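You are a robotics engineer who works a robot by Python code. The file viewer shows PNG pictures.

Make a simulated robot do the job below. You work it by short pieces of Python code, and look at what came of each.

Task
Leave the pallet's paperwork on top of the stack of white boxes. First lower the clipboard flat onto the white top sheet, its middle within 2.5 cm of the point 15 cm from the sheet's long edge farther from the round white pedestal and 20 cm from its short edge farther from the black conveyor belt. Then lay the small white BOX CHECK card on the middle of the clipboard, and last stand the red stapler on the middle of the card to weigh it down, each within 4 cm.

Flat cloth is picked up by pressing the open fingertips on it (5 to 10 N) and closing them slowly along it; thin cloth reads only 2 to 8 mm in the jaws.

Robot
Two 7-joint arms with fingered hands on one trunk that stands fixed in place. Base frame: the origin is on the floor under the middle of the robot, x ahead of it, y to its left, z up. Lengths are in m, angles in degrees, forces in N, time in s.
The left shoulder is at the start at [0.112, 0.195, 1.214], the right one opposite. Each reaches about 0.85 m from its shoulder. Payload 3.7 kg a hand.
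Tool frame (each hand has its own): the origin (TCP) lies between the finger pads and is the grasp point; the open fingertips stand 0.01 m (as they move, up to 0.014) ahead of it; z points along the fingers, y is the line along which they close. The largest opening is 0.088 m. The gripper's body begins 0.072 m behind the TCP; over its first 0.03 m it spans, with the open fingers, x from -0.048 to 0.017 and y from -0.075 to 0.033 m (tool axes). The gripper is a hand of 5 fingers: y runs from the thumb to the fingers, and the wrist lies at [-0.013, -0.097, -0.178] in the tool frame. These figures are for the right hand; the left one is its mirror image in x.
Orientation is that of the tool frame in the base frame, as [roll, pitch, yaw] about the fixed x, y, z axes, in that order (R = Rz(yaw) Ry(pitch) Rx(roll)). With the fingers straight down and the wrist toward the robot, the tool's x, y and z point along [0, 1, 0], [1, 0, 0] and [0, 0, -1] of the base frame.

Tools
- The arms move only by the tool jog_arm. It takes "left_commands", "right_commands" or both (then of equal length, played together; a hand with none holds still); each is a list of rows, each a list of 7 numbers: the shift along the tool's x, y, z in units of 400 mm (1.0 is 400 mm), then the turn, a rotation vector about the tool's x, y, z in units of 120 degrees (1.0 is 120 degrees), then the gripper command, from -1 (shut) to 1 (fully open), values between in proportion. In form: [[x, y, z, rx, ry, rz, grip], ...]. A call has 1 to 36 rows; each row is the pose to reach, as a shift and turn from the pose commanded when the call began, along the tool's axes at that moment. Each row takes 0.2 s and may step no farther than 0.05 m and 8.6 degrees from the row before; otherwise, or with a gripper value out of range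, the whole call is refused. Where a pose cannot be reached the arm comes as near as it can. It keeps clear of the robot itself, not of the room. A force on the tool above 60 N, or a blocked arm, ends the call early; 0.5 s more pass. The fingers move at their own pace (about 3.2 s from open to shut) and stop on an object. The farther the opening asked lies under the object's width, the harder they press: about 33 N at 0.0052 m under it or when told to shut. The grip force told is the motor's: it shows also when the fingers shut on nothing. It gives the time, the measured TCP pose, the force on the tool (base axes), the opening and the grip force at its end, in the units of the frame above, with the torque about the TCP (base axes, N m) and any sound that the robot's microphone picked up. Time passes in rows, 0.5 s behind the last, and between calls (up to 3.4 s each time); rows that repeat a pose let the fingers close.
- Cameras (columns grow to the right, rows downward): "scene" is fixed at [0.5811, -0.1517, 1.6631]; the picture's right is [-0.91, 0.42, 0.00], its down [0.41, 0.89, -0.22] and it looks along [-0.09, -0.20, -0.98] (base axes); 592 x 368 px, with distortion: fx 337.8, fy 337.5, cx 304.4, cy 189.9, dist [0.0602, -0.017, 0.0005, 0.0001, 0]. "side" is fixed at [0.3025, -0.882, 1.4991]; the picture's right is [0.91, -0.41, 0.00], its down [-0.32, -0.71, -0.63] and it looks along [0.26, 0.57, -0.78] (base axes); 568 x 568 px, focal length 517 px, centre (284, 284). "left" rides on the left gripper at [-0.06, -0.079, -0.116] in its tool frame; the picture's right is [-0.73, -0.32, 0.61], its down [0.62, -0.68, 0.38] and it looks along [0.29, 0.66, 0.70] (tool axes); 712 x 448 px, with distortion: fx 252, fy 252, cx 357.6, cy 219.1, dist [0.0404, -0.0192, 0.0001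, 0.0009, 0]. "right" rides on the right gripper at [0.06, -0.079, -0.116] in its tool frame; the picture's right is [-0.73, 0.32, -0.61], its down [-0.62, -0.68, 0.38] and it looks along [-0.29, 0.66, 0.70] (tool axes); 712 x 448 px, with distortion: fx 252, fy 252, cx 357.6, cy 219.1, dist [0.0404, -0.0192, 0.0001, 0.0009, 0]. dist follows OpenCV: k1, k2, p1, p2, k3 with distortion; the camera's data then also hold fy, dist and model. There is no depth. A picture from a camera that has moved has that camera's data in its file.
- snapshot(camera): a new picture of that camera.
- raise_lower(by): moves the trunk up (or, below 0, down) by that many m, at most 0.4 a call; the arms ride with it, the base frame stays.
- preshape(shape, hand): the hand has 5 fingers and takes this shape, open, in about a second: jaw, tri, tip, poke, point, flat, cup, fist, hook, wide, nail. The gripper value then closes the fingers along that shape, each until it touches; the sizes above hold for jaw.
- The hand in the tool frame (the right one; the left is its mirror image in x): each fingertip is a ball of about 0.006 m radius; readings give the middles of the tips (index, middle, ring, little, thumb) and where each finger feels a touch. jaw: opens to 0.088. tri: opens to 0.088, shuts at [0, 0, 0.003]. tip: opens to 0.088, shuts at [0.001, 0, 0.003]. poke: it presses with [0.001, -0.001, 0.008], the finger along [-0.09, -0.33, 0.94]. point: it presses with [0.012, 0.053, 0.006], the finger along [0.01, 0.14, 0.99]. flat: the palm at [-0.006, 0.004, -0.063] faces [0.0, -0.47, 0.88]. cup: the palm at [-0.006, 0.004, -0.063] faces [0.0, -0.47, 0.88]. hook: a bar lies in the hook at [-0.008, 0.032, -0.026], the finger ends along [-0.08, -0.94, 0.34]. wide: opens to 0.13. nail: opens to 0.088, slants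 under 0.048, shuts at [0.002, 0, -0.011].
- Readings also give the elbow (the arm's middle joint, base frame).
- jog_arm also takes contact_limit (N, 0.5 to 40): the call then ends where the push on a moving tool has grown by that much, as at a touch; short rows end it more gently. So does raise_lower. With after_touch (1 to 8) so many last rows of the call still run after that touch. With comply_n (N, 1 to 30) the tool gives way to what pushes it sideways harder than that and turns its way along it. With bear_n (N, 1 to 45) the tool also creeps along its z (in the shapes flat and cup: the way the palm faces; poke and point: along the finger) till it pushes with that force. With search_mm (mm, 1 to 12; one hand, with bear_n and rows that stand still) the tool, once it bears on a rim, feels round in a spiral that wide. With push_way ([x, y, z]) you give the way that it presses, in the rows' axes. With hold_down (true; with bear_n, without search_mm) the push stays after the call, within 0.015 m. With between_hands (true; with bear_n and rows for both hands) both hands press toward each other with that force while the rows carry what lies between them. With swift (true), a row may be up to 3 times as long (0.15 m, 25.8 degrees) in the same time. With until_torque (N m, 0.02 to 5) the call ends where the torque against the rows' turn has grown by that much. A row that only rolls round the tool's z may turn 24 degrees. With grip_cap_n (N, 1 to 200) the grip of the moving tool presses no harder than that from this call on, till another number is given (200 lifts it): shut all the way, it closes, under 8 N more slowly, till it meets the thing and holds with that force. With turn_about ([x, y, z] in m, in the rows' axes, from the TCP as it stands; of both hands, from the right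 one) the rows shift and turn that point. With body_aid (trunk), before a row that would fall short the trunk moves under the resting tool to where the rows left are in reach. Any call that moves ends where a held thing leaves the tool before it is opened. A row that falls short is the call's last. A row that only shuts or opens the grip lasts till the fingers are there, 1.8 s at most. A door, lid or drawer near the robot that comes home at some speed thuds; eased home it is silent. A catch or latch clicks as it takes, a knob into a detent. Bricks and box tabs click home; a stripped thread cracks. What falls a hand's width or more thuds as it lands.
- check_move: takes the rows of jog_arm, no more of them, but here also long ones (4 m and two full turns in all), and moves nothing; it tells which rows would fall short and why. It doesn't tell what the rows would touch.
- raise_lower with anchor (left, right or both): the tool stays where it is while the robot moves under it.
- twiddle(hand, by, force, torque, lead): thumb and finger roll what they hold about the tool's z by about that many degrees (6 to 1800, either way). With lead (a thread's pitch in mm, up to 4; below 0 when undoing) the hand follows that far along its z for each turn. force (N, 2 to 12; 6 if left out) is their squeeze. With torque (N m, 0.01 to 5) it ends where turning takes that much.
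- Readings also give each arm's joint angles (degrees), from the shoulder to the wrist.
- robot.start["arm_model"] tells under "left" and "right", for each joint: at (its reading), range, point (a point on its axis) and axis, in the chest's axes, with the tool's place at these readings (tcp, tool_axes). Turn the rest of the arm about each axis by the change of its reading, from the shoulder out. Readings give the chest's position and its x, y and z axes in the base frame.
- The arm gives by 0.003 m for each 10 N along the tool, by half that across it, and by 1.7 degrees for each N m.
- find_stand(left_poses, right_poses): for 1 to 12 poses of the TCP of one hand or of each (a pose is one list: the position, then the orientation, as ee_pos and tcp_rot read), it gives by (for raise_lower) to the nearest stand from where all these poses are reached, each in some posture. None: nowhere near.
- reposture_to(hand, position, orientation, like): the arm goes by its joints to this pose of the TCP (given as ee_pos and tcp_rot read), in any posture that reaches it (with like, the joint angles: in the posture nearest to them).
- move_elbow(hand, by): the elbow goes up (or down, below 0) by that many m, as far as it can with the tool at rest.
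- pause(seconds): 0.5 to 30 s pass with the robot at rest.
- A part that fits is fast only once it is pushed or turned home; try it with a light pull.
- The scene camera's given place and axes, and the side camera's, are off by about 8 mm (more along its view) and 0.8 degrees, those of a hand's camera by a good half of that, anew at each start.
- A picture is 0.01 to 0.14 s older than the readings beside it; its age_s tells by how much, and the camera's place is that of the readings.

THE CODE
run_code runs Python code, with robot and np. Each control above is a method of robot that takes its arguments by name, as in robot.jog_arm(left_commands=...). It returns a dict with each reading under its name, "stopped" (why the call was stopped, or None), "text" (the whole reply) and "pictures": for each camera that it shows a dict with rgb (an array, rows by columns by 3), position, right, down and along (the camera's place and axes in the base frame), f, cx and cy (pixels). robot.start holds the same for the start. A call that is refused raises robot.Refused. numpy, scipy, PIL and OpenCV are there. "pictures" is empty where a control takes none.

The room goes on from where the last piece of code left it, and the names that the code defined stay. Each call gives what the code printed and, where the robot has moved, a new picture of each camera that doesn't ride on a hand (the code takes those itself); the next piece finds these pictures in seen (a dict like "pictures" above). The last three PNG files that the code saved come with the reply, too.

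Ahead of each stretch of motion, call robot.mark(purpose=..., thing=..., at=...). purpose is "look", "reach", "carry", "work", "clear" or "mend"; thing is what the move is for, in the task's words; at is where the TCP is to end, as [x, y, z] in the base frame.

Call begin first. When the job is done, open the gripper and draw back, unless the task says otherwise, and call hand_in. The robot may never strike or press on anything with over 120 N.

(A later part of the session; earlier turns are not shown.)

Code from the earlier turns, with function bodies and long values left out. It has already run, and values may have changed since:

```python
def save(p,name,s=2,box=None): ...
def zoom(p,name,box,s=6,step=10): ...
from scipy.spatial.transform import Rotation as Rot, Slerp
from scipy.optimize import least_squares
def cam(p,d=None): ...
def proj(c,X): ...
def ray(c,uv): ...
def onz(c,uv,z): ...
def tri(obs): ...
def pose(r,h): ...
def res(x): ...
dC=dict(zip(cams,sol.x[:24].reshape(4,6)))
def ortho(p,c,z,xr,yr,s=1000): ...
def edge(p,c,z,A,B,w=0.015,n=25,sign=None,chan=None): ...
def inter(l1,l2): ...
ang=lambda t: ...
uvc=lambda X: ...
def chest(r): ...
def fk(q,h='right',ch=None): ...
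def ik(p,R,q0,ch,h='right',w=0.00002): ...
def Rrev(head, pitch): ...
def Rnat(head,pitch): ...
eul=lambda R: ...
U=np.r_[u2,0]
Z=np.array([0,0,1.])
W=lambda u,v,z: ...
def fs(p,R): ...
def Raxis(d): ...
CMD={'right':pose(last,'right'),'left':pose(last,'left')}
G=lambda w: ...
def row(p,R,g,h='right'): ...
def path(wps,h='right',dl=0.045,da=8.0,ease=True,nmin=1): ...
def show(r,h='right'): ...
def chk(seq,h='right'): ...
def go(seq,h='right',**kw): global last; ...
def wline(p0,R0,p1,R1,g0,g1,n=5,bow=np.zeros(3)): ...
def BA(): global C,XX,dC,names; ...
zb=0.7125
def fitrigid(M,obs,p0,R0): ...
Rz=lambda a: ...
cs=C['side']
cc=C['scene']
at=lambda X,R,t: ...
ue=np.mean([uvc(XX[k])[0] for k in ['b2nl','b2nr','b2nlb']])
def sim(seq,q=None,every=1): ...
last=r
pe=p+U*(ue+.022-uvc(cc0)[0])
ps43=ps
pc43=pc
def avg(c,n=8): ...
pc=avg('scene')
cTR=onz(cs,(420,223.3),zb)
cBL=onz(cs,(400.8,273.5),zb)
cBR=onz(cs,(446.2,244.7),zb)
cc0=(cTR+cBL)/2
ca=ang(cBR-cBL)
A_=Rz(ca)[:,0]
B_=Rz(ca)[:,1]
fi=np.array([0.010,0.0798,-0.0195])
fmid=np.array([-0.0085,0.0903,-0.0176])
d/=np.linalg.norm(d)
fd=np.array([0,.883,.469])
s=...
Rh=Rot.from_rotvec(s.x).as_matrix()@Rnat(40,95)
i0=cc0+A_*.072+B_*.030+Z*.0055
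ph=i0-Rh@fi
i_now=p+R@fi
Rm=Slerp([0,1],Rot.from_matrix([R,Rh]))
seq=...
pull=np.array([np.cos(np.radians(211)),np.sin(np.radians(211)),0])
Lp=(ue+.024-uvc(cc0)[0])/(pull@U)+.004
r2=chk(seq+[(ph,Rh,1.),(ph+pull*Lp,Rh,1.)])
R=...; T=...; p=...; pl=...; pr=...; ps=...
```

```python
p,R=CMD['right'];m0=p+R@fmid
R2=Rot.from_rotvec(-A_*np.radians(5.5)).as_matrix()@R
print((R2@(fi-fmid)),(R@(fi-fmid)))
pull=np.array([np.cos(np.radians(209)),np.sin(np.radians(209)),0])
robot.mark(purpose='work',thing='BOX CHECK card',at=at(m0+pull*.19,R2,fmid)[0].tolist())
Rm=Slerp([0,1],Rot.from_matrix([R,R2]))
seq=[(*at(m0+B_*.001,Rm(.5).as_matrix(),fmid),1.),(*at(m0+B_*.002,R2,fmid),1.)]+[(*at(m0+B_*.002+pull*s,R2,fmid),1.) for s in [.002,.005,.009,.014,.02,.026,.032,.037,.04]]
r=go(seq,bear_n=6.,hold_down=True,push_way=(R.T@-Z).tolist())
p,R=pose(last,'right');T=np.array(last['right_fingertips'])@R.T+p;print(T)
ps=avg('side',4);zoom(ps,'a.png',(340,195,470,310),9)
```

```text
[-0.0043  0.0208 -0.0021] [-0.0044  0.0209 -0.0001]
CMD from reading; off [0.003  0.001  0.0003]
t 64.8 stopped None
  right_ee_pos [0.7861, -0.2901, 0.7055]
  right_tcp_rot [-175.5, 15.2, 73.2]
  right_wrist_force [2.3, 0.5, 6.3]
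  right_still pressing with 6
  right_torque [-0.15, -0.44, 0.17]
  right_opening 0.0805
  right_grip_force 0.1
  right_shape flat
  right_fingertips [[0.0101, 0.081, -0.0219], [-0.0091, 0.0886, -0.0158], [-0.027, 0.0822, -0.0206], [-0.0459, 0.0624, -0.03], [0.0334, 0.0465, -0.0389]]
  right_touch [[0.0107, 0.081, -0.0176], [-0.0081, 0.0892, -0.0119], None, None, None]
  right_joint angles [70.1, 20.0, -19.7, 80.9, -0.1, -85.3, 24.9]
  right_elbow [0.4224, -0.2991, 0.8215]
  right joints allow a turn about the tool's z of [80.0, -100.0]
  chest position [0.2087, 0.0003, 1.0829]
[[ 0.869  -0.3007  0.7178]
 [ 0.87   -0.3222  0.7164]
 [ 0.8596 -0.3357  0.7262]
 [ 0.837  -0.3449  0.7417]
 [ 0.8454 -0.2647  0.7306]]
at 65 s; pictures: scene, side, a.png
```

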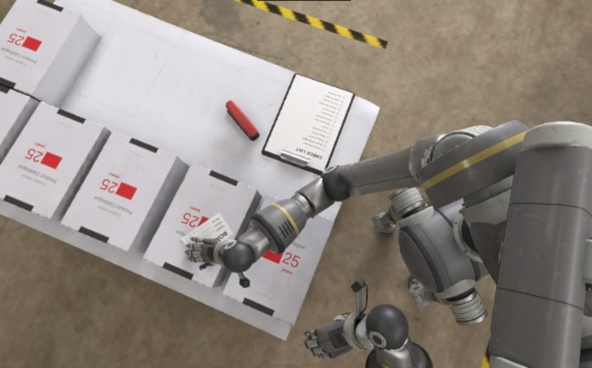

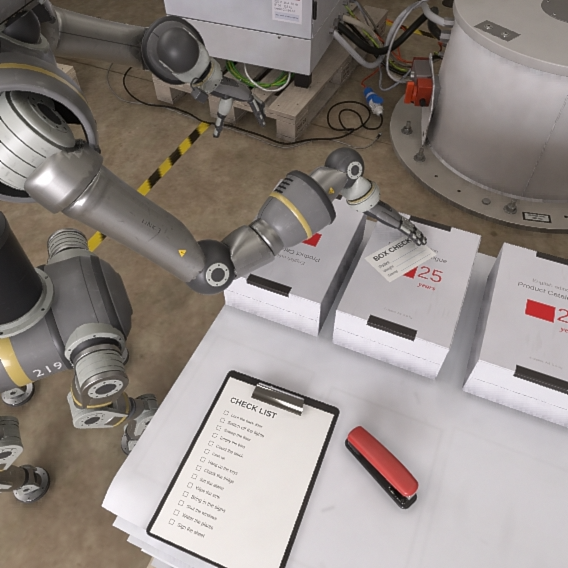

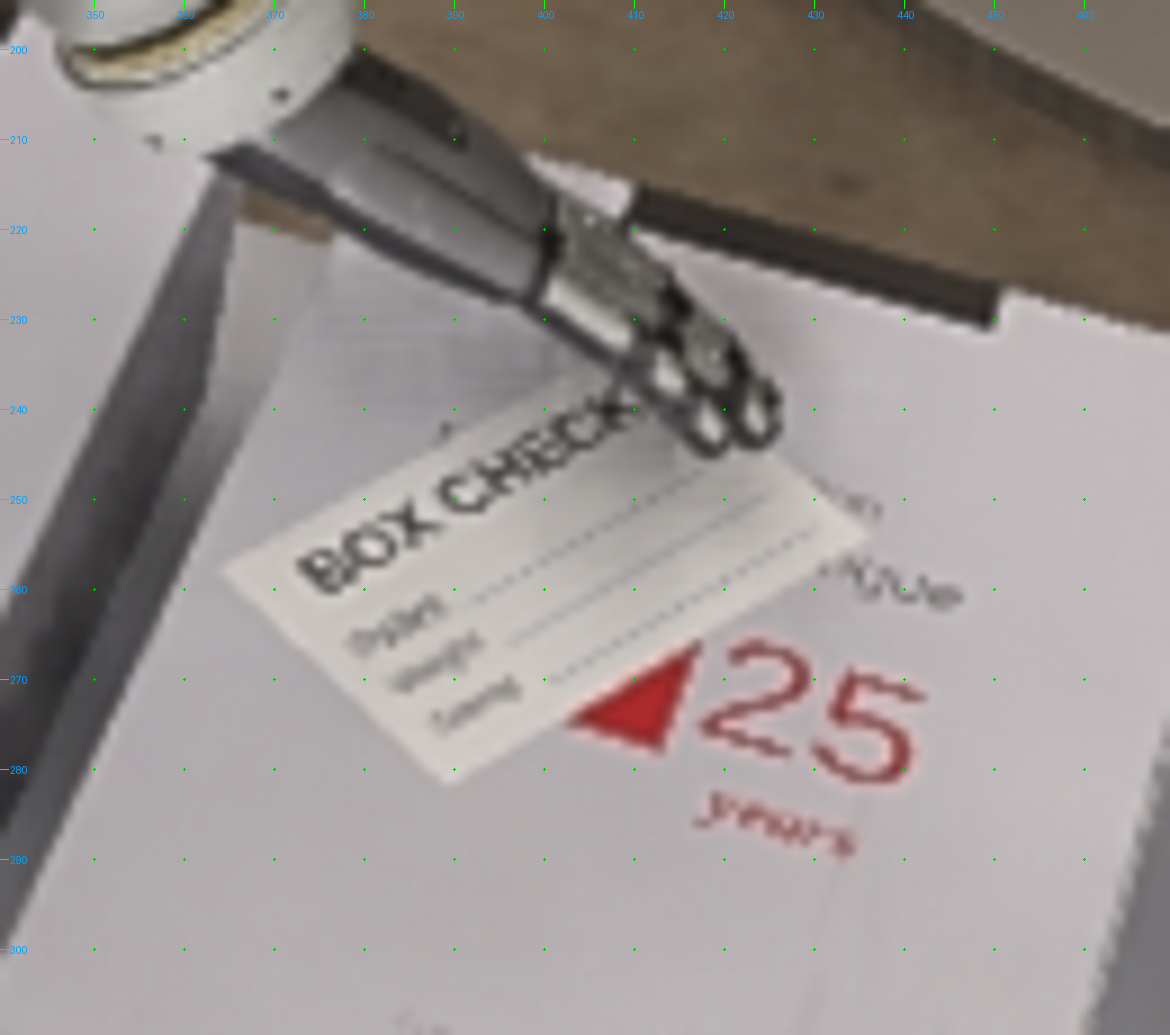

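```python
def cardfit(c,obs,z):
    M={'TL':(-.0635,.038),'TR':(.0635,.038),'BL':(-.0635,-.038),'BR':(.0635,-.038)}
    Q={k:onz(c,uv,z)[:2] for k,uv in obs.items()}
    s=least_squares(lambda x:np.concatenate([x[:2]+Rz(x[2])[:2,:2]@M[k]-Q[k] for k in Q]),[*np.mean(list(Q.values()),0),10])
    cen=np.r_[s.x[:2],z];print('card',cen,s.x[2],'uv',uvc(cen),'res',s.fun,{k:uvc(s.x[:2]+Rz(s.x[2])[:2,:2]@M[k]) for k in M});return cen,s.x[2]
cc0,ca=cardfit(cs,dict(TL=(364,258),BL=(389.5,282),BR=(436.3,254.3)),zb)
A_=Rz(ca)[:,0];B_=Rz(ca)[:,1];print((T-cc0)@A_,(T-cc0)@B_)
p,R=CMD['right'];m=p+R@fmid;seq=[];rot=0
for ds in [.003,.006]+[.009]*10+[.006,.003]:
    rot+=ds*40;hd=np.radians(180+ca+rot+18);m=m+ds*np.array([np.cos(hd),np.sin(hd),0]);seq.append((*at(m,Rz(rot)@R,fmid),1.))
r=go(seq,bear_n=6.,hold_down=True,push_way=(R.T@-Z).tolist())
p,R=pose(last,'right');T=np.array(last['right_fingertips'])@R.T+p;print(T)
ps=avg('side',4);zoom(ps,'a.png',(300,220,440,340),9)
pc=avg('scene',4);ortho(pc,cc,zb,(0.55,.95),(-.55,-.2),2400).save('b.png')
```

```text
card [ 0.8039 -0.3388  0.7125] 10.288070584430914 uv [0.6289 0.3196] res [-0.0001  0.0002 -0.0004 -0.0002  0.0005  0.0001] {'TL': array([0.5949, 0.2539]), 'TR': array([0.7029, 0.3207]), 'BL': array([0.555 , 0.3186]), 'BR': array([0.663 , 0.3853])}
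[0.0709 0.0679 0.0554 0.0314 0.054 ] [ 0.0259  0.0046 -0.0068 -0.0118  0.0655]
CMD from reading; off [-0.002   0.     -0.0005]
t 68.1 stopped None
  right_ee_pos [0.689, -0.3516, 0.705]
  right_tcp_rot [-175.6, 15.0, 77.4]
  right_wrist_force [3.0, 0.4, 5.1]
  right_still pressing with 6
  right_torque [-0.07, -0.43, 0.13]
  right_opening 0.0805
  right_grip_force 0.2
  right_shape flat
  right_fingertips [[0.0101, 0.081, -0.0219], [-0.0084, 0.0902, -0.0163], [-0.027, 0.0822, -0.0206], [-0.0459, 0.0624, -0.03], [0.0334, 0.0465, -0.0389]]
  right_touch [[0.0109, 0.0805, -0.017], [-0.0081, 0.0902, -0.0123], None, None, None]
  right_joint angles [51.7, 31.9, -10.2, 103.3, 8.8, -86.7, 20.5]
  right_elbow [0.3305, -0.3623, 0.8012]
  right joints allow a turn about the tool's z of [180.0, -200.0]
  chest position [0.2088, 0.0003, 1.0828]
[[ 0.7725 -0.3561  0.7175]
 [ 0.7767 -0.3771  0.7162]
 [ 0.7656 -0.3917  0.7257]
 [ 0.7437 -0.4026  0.7411]
 [ 0.7462 -0.322   0.7304]]
at 68 s; pictures: scene, side, a.png, b.png
```

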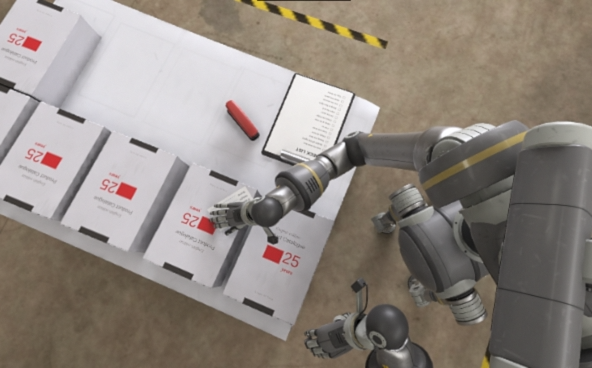

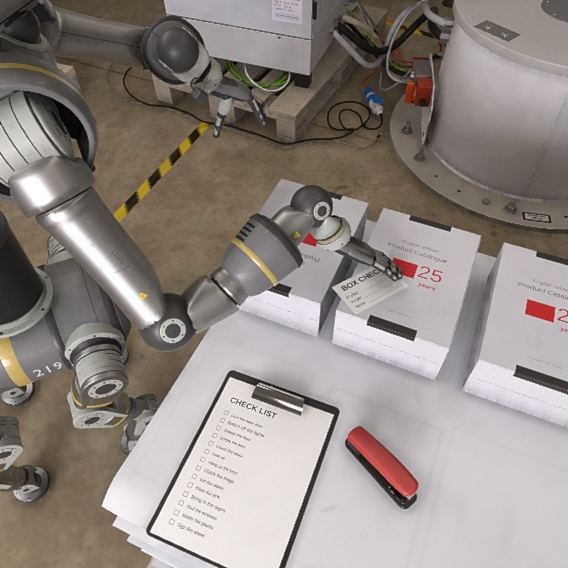

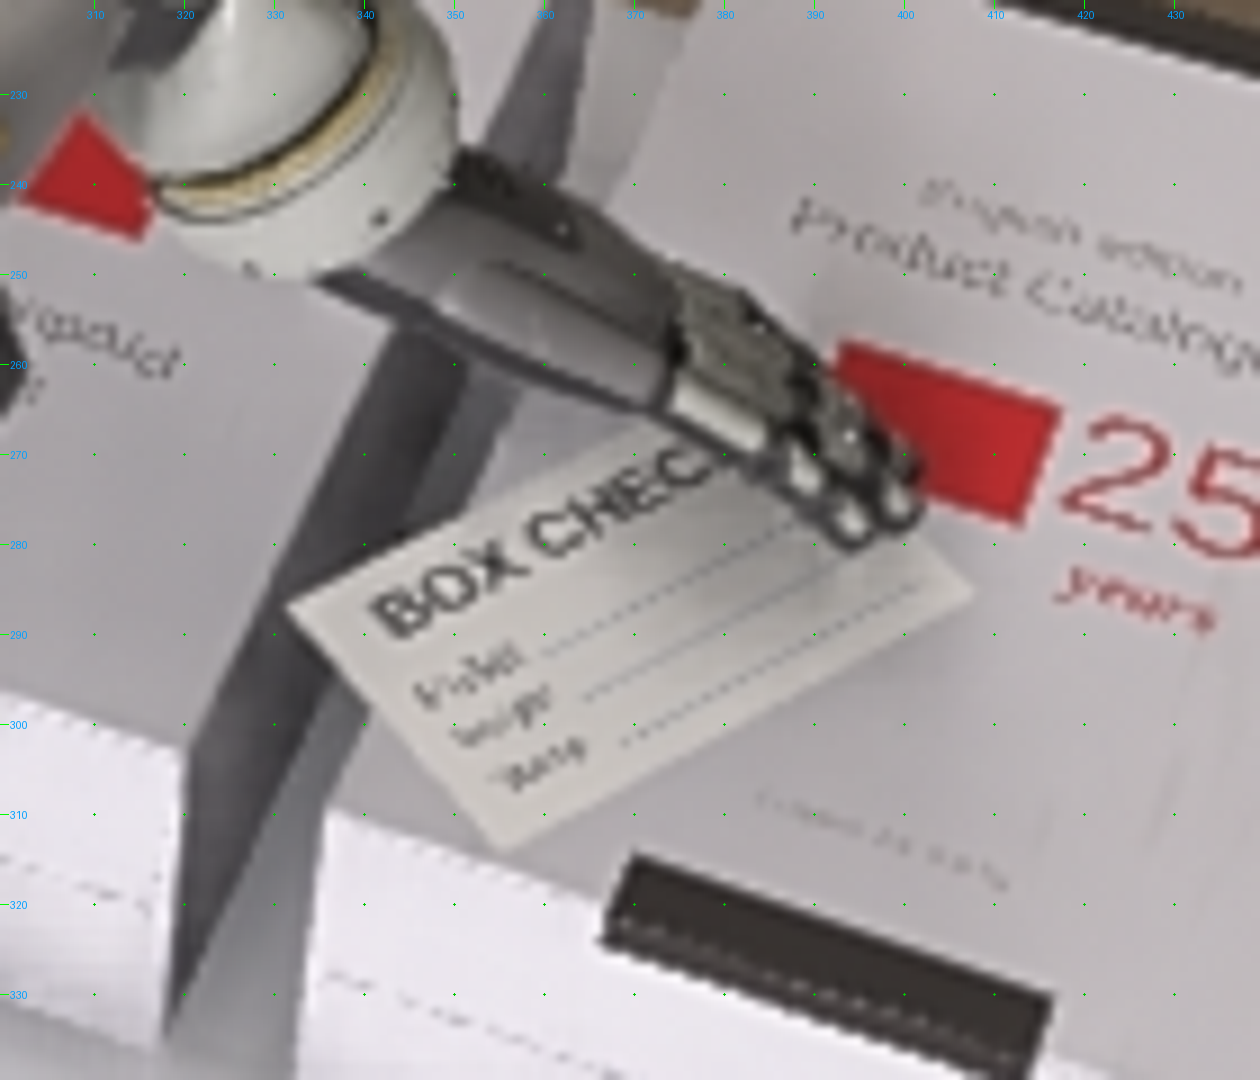

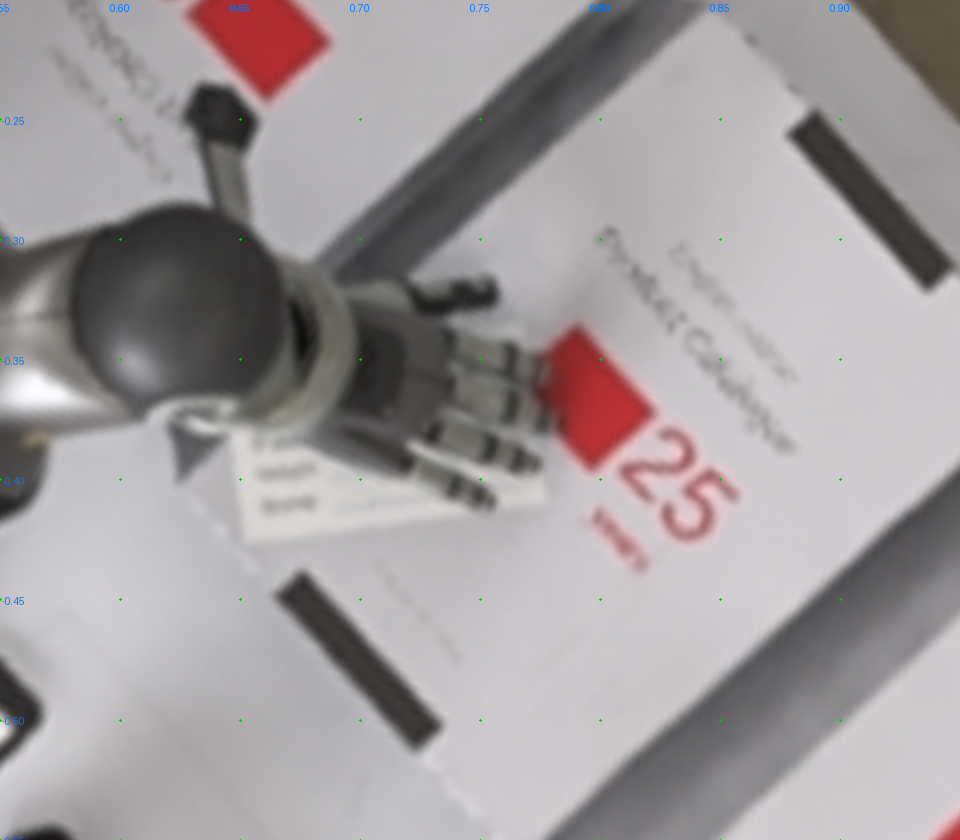

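```python
cc0,ca=cardfit(cs,dict(TL=(331,287),BL=(355.3,314.5),BR=(408,285)),zb)
A_=Rz(ca)[:,0];B_=Rz(ca)[:,1];print((T-cc0)@A_,(T-cc0)@B_)
pull=Rz(214)[:,0];Lp=(ue+.024-uvc(cc0)[0])/(pull@U);print(Lp)
p,R=CMD['right']
r=go(path([(p+pull*Lp,R,1.)],dl=.007),bear_n=6.,push_way=(R.T@-Z).tolist())
p,R=pose(last,'right');T=np.array(last['right_fingertips'])@R.T+p;print(T)
ps=avg('side',4);zoom(ps,'a.png',(290,240,430,360),9)
```

```text
card [ 0.7083 -0.3801  0.7125] 8.29109287756997 uv [0.5303 0.2863] res [ 0.0001 -0.0003  0.0004  0.0003 -0.0005 -0.    ] {'TL': array([0.4986, 0.2195]), 'TR': array([0.6042, 0.2899]), 'BL': array([0.4564, 0.2827]), 'BR': array([0.562 , 0.3532])}
[0.0669 0.0681 0.055  0.0318 0.0458] [ 0.0145 -0.0069 -0.0197 -0.0274  0.052 ]
0.05361115628112376
CMD from reading; off [-0.0003  0.0005  0.0001]
t 70.4 stopped None
  right_ee_pos [0.6443, -0.3811, 0.7051]
  right_tcp_rot [-175.6, 15.1, 77.5]
  right_wrist_force [1.0, 1.0, 5.4]
  right_torque [-0.14, -0.4, 0.14]
  right_opening 0.0805
  right_grip_force 0.1
  right_shape flat
  right_fingertips [[0.0102, 0.0805, -0.0205], [-0.0073, 0.0887, -0.0152], [-0.027, 0.0822, -0.0206], [-0.0459, 0.0624, -0.03], [0.0334, 0.0465, -0.0389]]
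  right_touch [[0.0112, 0.0799, -0.0152], [-0.007, 0.0884, -0.0123], None, None, None]
  right_joint angles [42.2, 36.5, -3.6, 110.7, 12.6, -85.8, 20.2]
  right_elbow [0.2817, -0.3894, 0.8049]
  right joints allow a turn about the tool's z of [200.0, -210.0]
  chest position [0.2088, 0.0003, 1.0827]
[[ 0.7271 -0.3856  0.7162]
 [ 0.7307 -0.4053  0.7151]
 [ 0.721  -0.421   0.7259]
 [ 0.6991 -0.4319  0.7413]
 [ 0.7014 -0.3513  0.7304]]
at 70 s; pictures: scene, side, a.png
```

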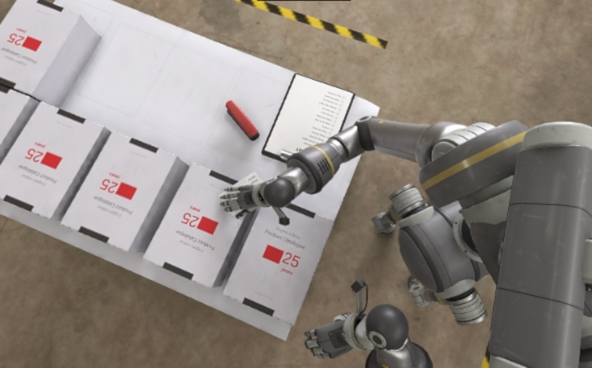

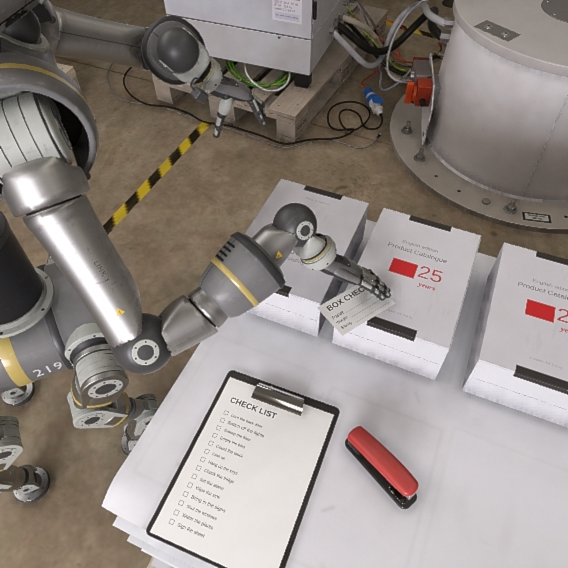

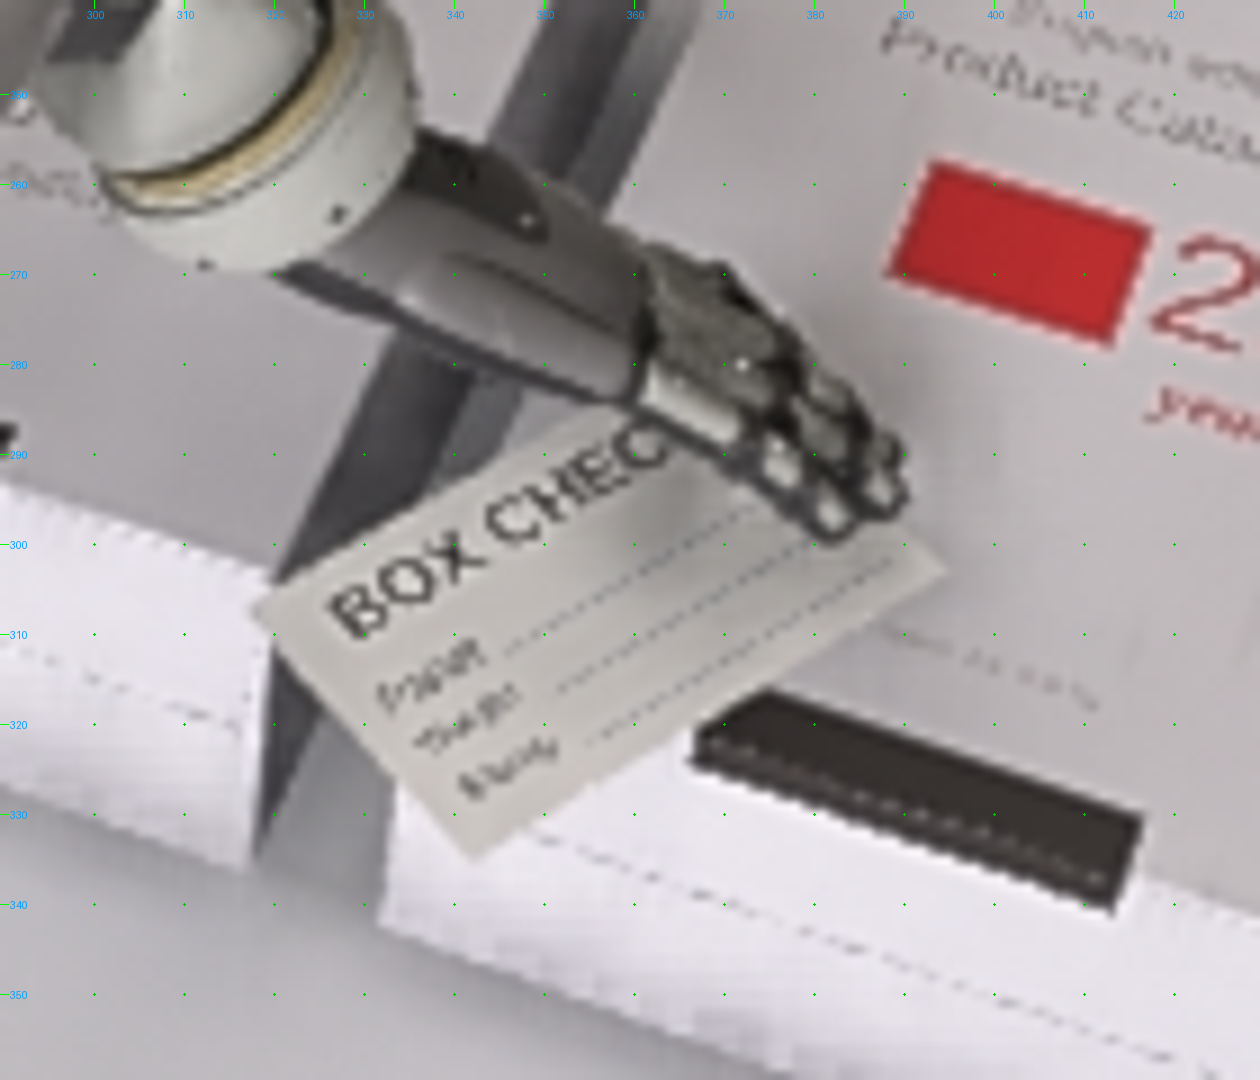

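```python
cc0,ca=cardfit(cs,dict(TL=(317,307),BL=(342,335.5),BR=(395,303)),zb)
A_=Rz(ca)[:,0];B_=Rz(ca)[:,1]
Rc=Rnat(18,21);H=Rz(18)[:,0]
pk=cc0-A_*.047-B_*.013;print(pk,uvc(pk))
p,R=CMD['right']
pa=pk-H*.025+Z*.05;Ra=Rnat(10,78)
seq=path([(p+Z*.012+A_*.002,R,1.),(p+Z*.035+(pa-p)*.25,Slerp([0,1],Rot.from_matrix([R,Ra]))(.25).as_matrix(),1.),(pa,Ra,1.)],dl=.02)
g4=G(.04)
nxt=[(pk-H*.04+Z*.025,Rnat(17,50),G(.06)),(pk-H*.035+Z*.002,Rc,g4)]
later=[(pk+Z*.002,Rc,g4),(pk+Z*.03,Rc,g4),(pk+Z*.08-H*.02,Rnat(18,25),g4),(np.array([.34,-.565,.68]),Rnat(0,42),g4),(np.array([.32,-.565,.625]),Rnat(0,65),g4)]
r2=chk(seq+nxt+later);sim(seq[-1:]+nxt+later)
if 'every row' in r2['text']:
    robot.mark(purpose='reach',thing='BOX CHECK card',at=pk.tolist())
    r=go(seq)
    r=robot.preshape(shape='tri',hand='right');last=r;show(r)
    ps=avg('side',4);zoom(ps,'a.png',(250,220,430,360),7)
    pr=robot.snapshot(camera='right')['pictures']['right'];save(pr,'b.png',2)
```

```text
card [ 0.6626 -0.4089  0.7125] 9.999950677223405 uv [0.477  0.2771] res [-0.0006  0.0001  0.0002  0.0001  0.0004 -0.0003] {'TL': array([0.4433, 0.2112]), 'TR': array([0.551 , 0.2785]), 'BL': array([0.403 , 0.2757]), 'BR': array([0.5107, 0.343 ])}
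[ 0.6185 -0.4298  0.7125] [0.4303 0.2632]
every row is in reach
right fingertips at the last pose, as now bent (base frame): [[0.381, -0.553, 0.679], [0.391, -0.571, 0.678], [0.383, -0.59, 0.679], [0.361, -0.609, 0.681], [0.343, -0.529, 0.683]]
   [ 0.5948 -0.4376  0.7625] [ 25.  33.  34. 114.  57. -71. -22.] 0.0 [ 0.1934 -0.3892  0.8009] [ 0.4672 -0.4728  0.9162]
   [ 0.5805 -0.4422  0.7375] [ 26.  14.  48. 103.  85. -65. -66.] 0.0 [ 0.1851 -0.2988  0.7558] [ 0.4039 -0.5093  0.8114]
   [ 0.5852 -0.4407  0.7145] [ 38.   5.  59.  80. 109. -79. -98.] 0.0 [ 0.2449 -0.2523  0.7423] [ 0.3983 -0.5146  0.6878]
   [ 0.6185 -0.4298  0.7145] [ 41.   5.  57.  78. 107. -77. -99.] 0.0 [ 0.265  -0.25    0.7438] [ 0.4316 -0.5038  0.6878]
   [ 0.6185 -0.4298  0.7425] [ 40.   5.  56.  85. 106. -75. -94.] 0.0 [ 0.2616 -0.2476  0.743 ] [ 0.4316 -0.5038  0.7158]
   [ 0.5995 -0.436   0.7925] [ 37.   6.  56.  97. 102. -72. -81.] 0.0 [ 0.2408 -0.2558  0.7427] [ 0.4112 -0.5104  0.7798]
   [ 0.34  -0.565  0.68 ] [ 14.   9.  80.  83. 109. -81. -92.] 0.0 [ 0.1061 -0.274   0.7687] [ 0.1431 -0.5775  0.727 ]
   [ 0.32  -0.565  0.625] [  9.  10.  74.  87.  91. -74. -84.] 0.0 [ 0.0808 -0.2807  0.7818] [ 0.1571 -0.5775  0.7452]
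t 72.5 stopped None
  right_ee_pos [0.5942, -0.4384, 0.7601]
  right_tcp_rot [169.0, -0.3, 99.6]
  right_wrist_force [-0.1, -0.3, 0.8]
  right_torque [0.01, -0.01, 0.01]
  right_opening 0.0805
  right_grip_force 0.0
  right_shape flat
  right_fingertips [[0.0094, 0.0802, -0.0198], [-0.0093, 0.0863, -0.0127], [-0.027, 0.0822, -0.0206], [-0.0459, 0.0624, -0.03], [0.0334, 0.0465, -0.0389]]
  right_joint angles [17.7, 42.5, 29.9, 114.0, 60.4, -61.7, -14.3]
  right_elbow [0.1696, -0.4296, 0.8373]
  right joints allow a turn about the tool's z of [270.0, -180.0]
  chest position [0.2093, -0.0008, 1.0814]
t 73.4 stopped None
  right_ee_pos [0.5943, -0.4381, 0.7601]
  right_tcp_rot [169.1, -0.2, 99.6]
  right_wrist_force [0.3, -1.1, -0.3]
  right_torque [0.0, -0.01, 0.01]
  right_opening 0.0858
  right_grip_force 0.1
  right_shape tri
  right_fingertips [[0.007, 0.0502, 0.0018], [-0.007, 0.0521, 0.0025], [-0.0212, -0.0065, -0.0424], [-0.0307, -0.0054, -0.0471], [0.0076, -0.0439, 0.0026]]
  right_joint angles [17.8, 42.5, 29.8, 114.0, 60.2, -61.8, -14.1]
  right_elbow [0.1734, -0.4295, 0.8369]
  chest position [0.2092, -0.0008, 1.0814]
at 73 s; pictures: scene, side, a.png, b.png
```

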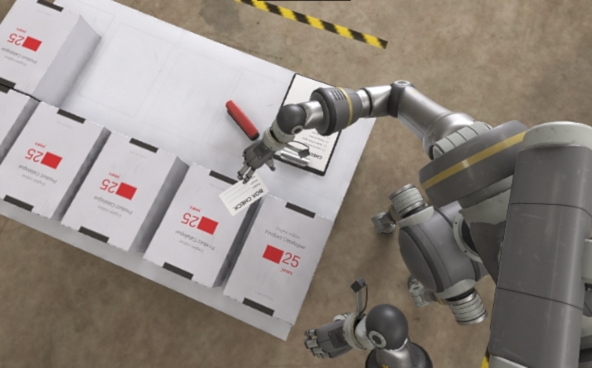

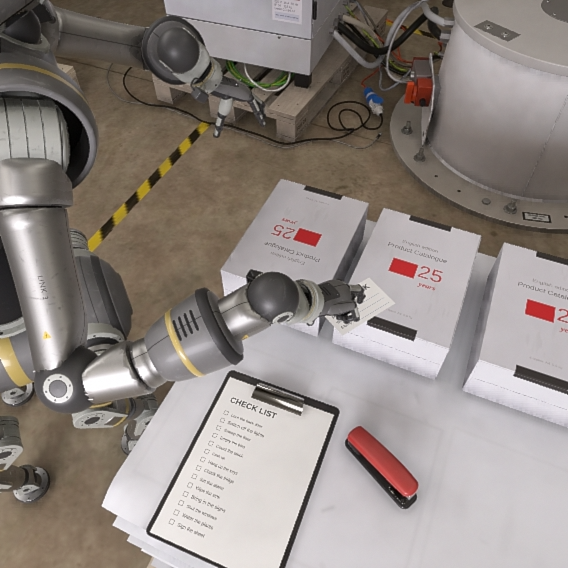

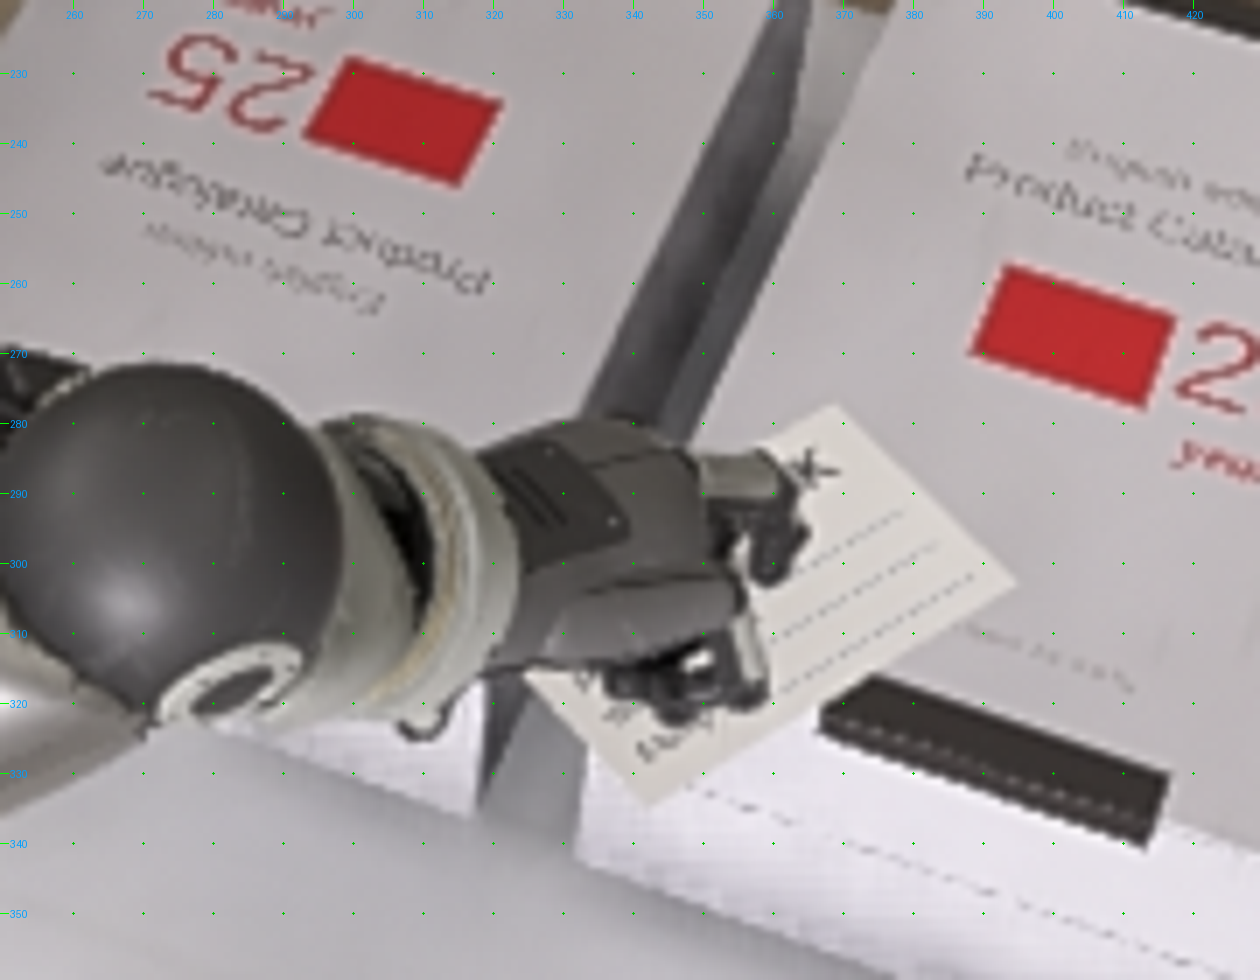

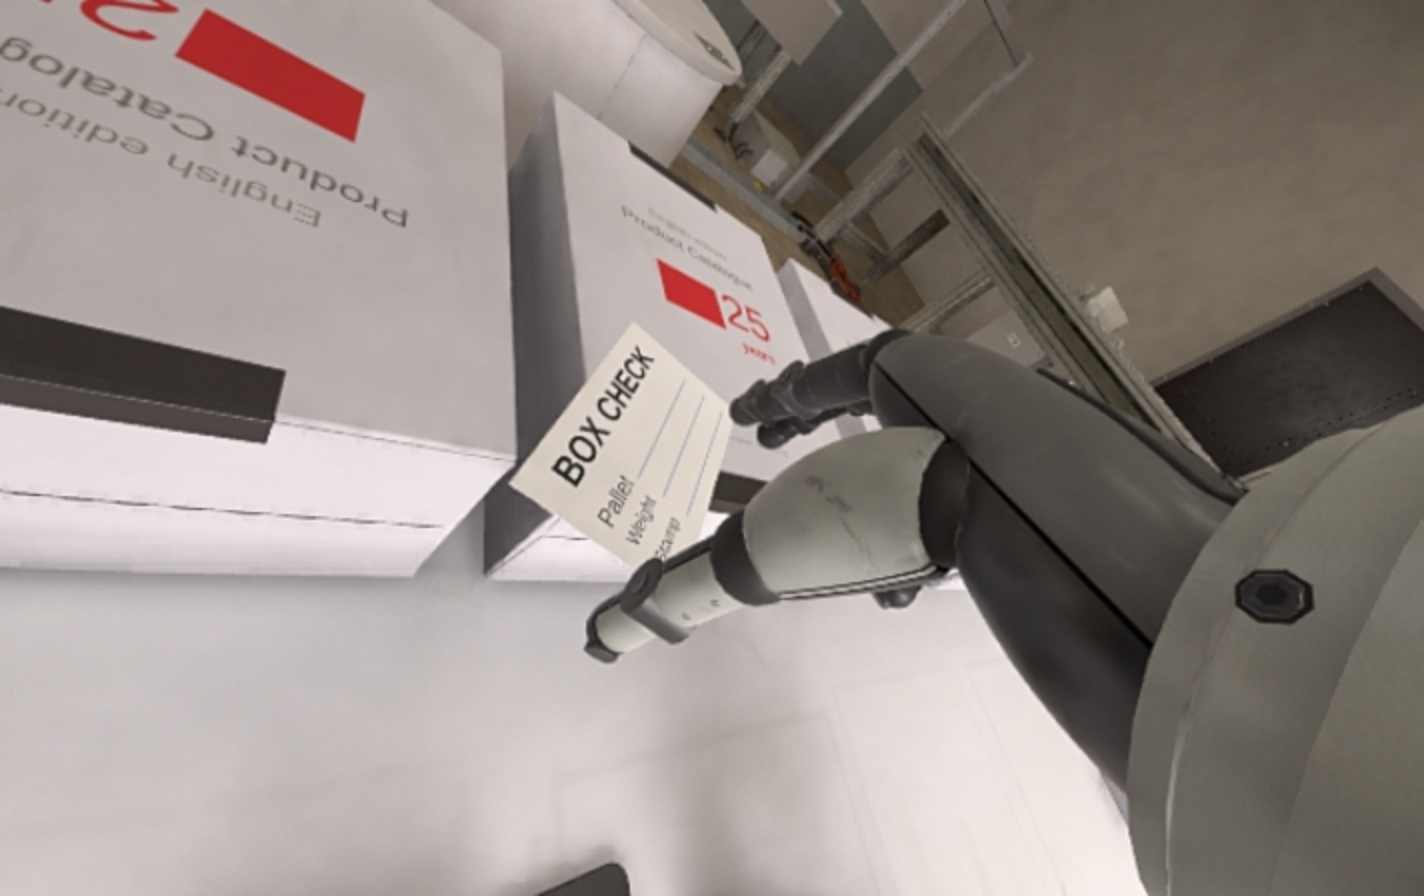

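```python
cr=cam(pr,dC['right'])
c2,a2=cardfit(cr,dict(TL=(254.5,241),TR=(316,160.5),BR=(366,206)),zb)
cc0=(cc0+c2)/2
Rc=Rnat(11,22);H=Rz(11)[:,0]
pk=cc0-A_*.0525-B_*.010;print(pk,uvc(pk))
CMD['right']=pose(last,'right');g4=G(.036)
seq=path([(pk-H*.03+Z*.025,Rnat(12,50),G(.055)),(pk-H*.016+Z*.003,Rc,g4)],dl=.02,da=7)
r2=chk(seq+[(pk+Z*.002,Rc,g4),(pk+Z*.03,Rc,g4),(pk+Z*.08-H*.02,Rnat(11,25),g4),(np.array([.34,-.565,.68]),Rnat(0,42),g4),(np.array([.32,-.565,.625]),Rnat(0,65),g4)])
if 'every row' in r2['text']:
    r=go(seq)
    ps=avg('side',4);zoom(ps,'a.png',(130,240,430,460),4)
    pr=robot.snapshot(camera='right')['pictures']['right'];save(pr,'b.png',2)
    pc=avg('scene',4);ortho(pc,cc,zb,(0.45,.8),(-.55,-.3),3000).save('c.png')
```

```text
card [ 0.6643 -0.4104  0.7125] 9.892637817383932 uv [0.4773 0.2794] res [-0.0002  0.0005 -0.0009  0.0001  0.0011 -0.0007] {'TL': array([0.4437, 0.2135]), 'TR': array([0.5513, 0.281 ]), 'BL': array([0.4033, 0.2779]), 'BR': array([0.5109, 0.3454])}
[ 0.6135 -0.4286  0.7125] [0.4273 0.2589]
every row is in reach
right fingertips at the last pose, as now bent (base frame): [[0.366, -0.557, 0.644], [0.368, -0.571, 0.644], [0.297, -0.585, 0.66], [0.293, -0.595, 0.665], [0.281, -0.556, 0.603]]
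t 75.9 stopped None
  right_ee_pos [0.5976, -0.4292, 0.7157]
  right_tcp_rot [111.9, -0.2, 100.8]
  right_wrist_force [-0.7, 0.5, 0.2]
  right_torque [0.0, -0.04, 0.01]
  right_opening 0.0358
  right_grip_force 0.0
  right_shape tri
  right_fingertips [[0.0071, 0.0229, 0.0026], [-0.0062, 0.0229, 0.0031], [-0.0204, -0.006, -0.0458], [-0.0295, -0.0073, -0.0511], [0.0005, -0.0247, 0.0031]]
  right_joint angles [27.2, 7.8, 45.0, 87.2, 122.8, -58.5, -104.5]
  right_elbow [0.1916, -0.2607, 0.7424]
  right joints allow a turn about the tool's z of [100.0, -120.0]
  chest position [0.2094, -0.0008, 1.0811]
at 76 s; pictures: scene, side, a.png, b.png, c.png
```

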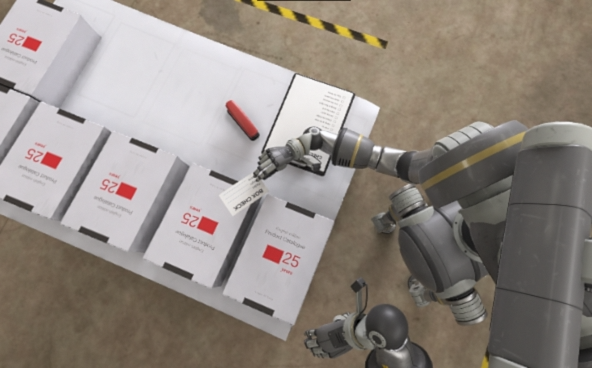

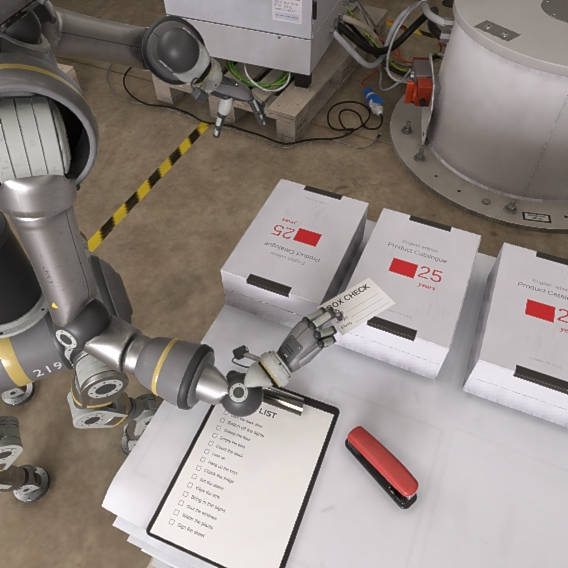

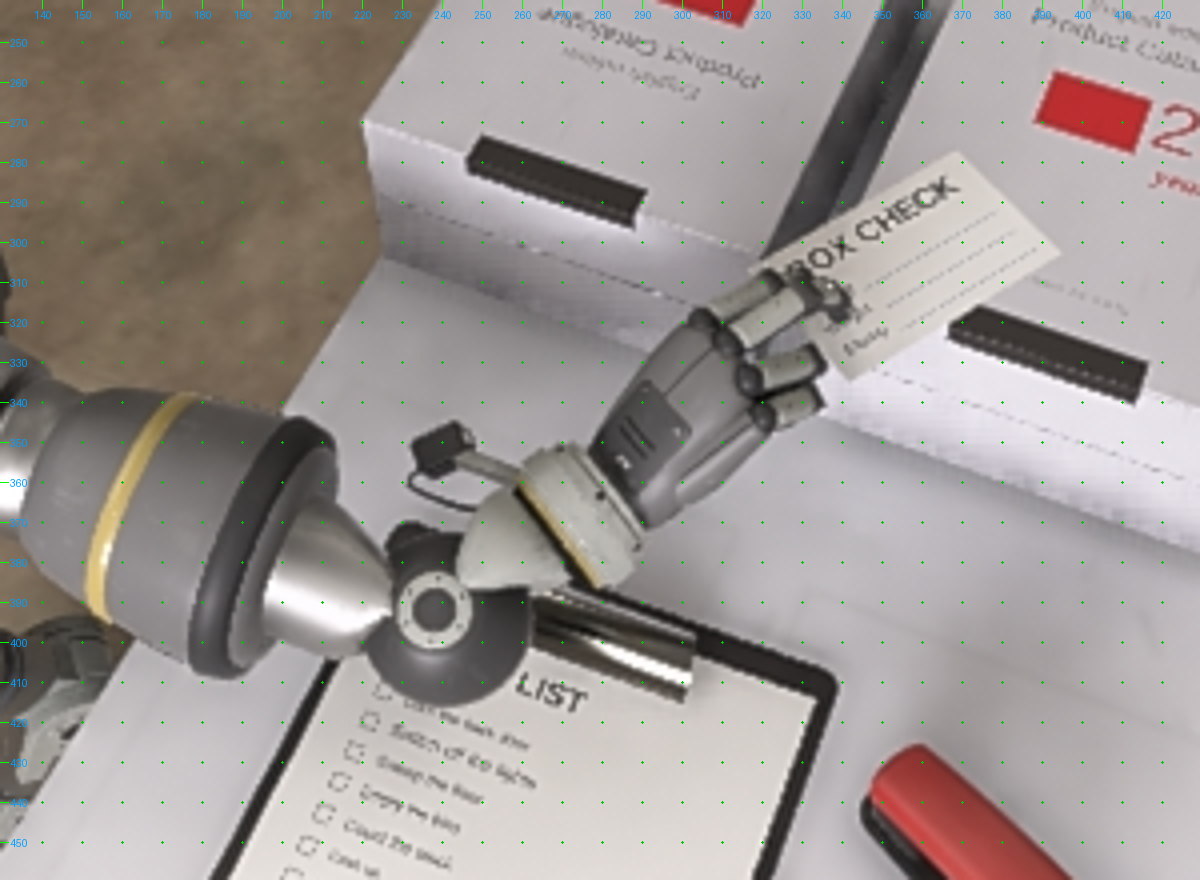

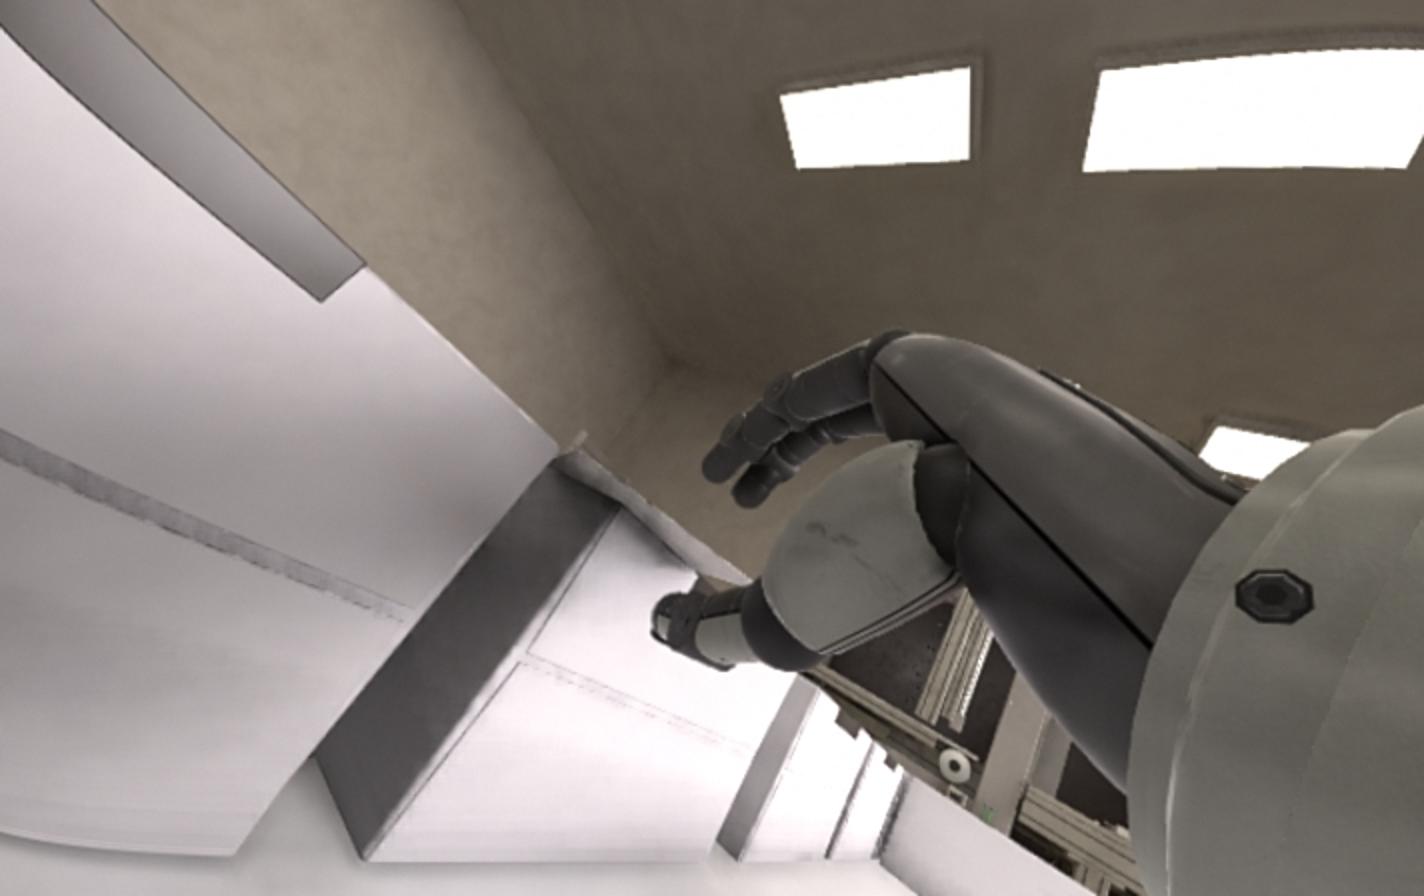

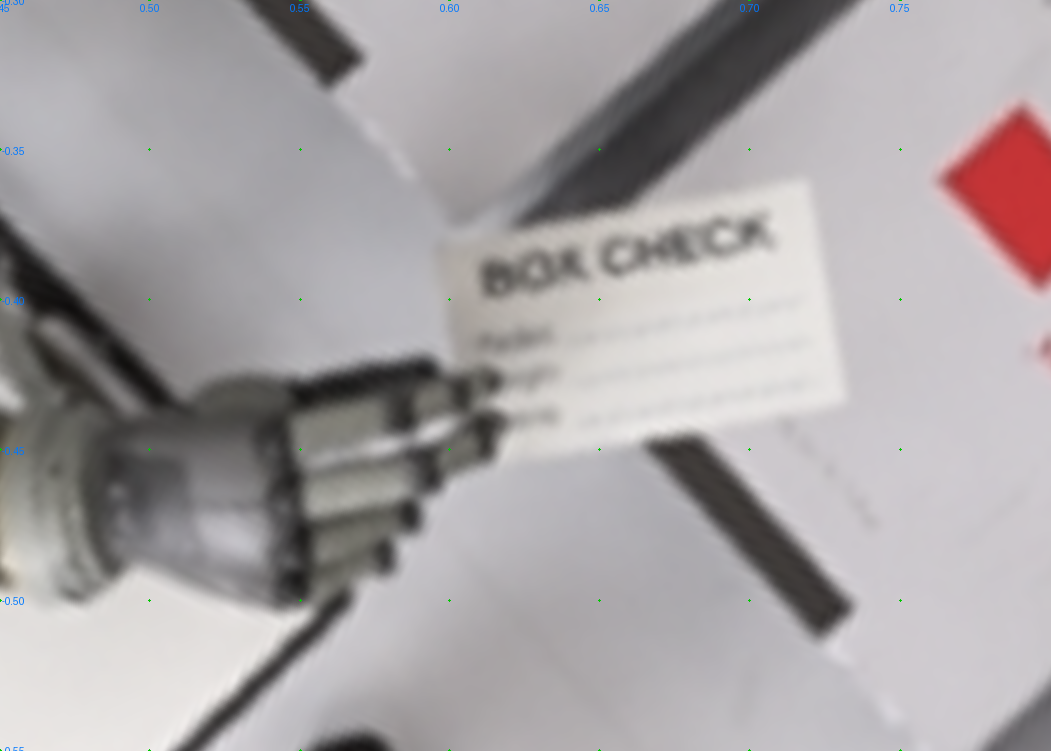

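```python
pk2=pk+H*.003
seq=[(pk2-H*.011+Z*.003,Rc,G(.029)),(pk2-H*.003+Z*.003,Rc,G(.023)),(pk2+Z*.004,Rc,G(.017)),(pk2+Z*.006,Rc,G(.012)),(pk2+Z*.009,Rc,-1.),(pk2+Z*.012,Rc,-1.),(pk2+Z*.014,Rc,-1.)]+[(pk2+Z*.015,Rc,-1.)]*5
r=go(seq,grip_cap_n=8.)
ps=avg('side',4);zoom(ps,'a.png',(280,250,420,370),8)
pr=robot.snapshot(camera='right')['pictures']['right'];zoom(pr,'b.png',(230,170,470,370),5)
pc=avg('scene',4);ortho(pc,cc,zb,(0.45,.8),(-.55,-.3),3000).save('c.png')
```

```text
t 78.8 stopped None
  right_ee_pos [0.6166, -0.4268, 0.728]
  right_tcp_rot [111.8, -0.1, 100.8]
  right_wrist_force [-0.1, -0.6, 0.5]
  right_mean force [-0.08, 0.22, -0.07]
  right_torque [0.03, -0.02, -0.04]
  right_opening 0.0001
  right_grip_force 8.0
  right_shape tri
  right_fingertips [[0.007, 0.0016, 0.0029], [-0.0075, 0.001, 0.0028], [-0.0215, -0.006, -0.0514], [-0.0302, -0.0078, -0.0551], [0.0006, -0.0073, 0.0026]]
  right_touch [[0.0072, -0.0022, 0.0043], [-0.007, -0.0027, 0.0054], None, None, [0.0003, -0.0039, 0.0018]]
  right_joint angles [28.9, 8.1, 43.6, 88.4, 121.0, -56.0, -102.6]
  right_elbow [0.2034, -0.2644, 0.7431]
  right joints allow a turn about the tool's z of [100.0, -120.0]
  chest position [0.2094, -0.0008, 1.0811]
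at 79 s; pictures: scene, side, a.png, b.png, c.png
```

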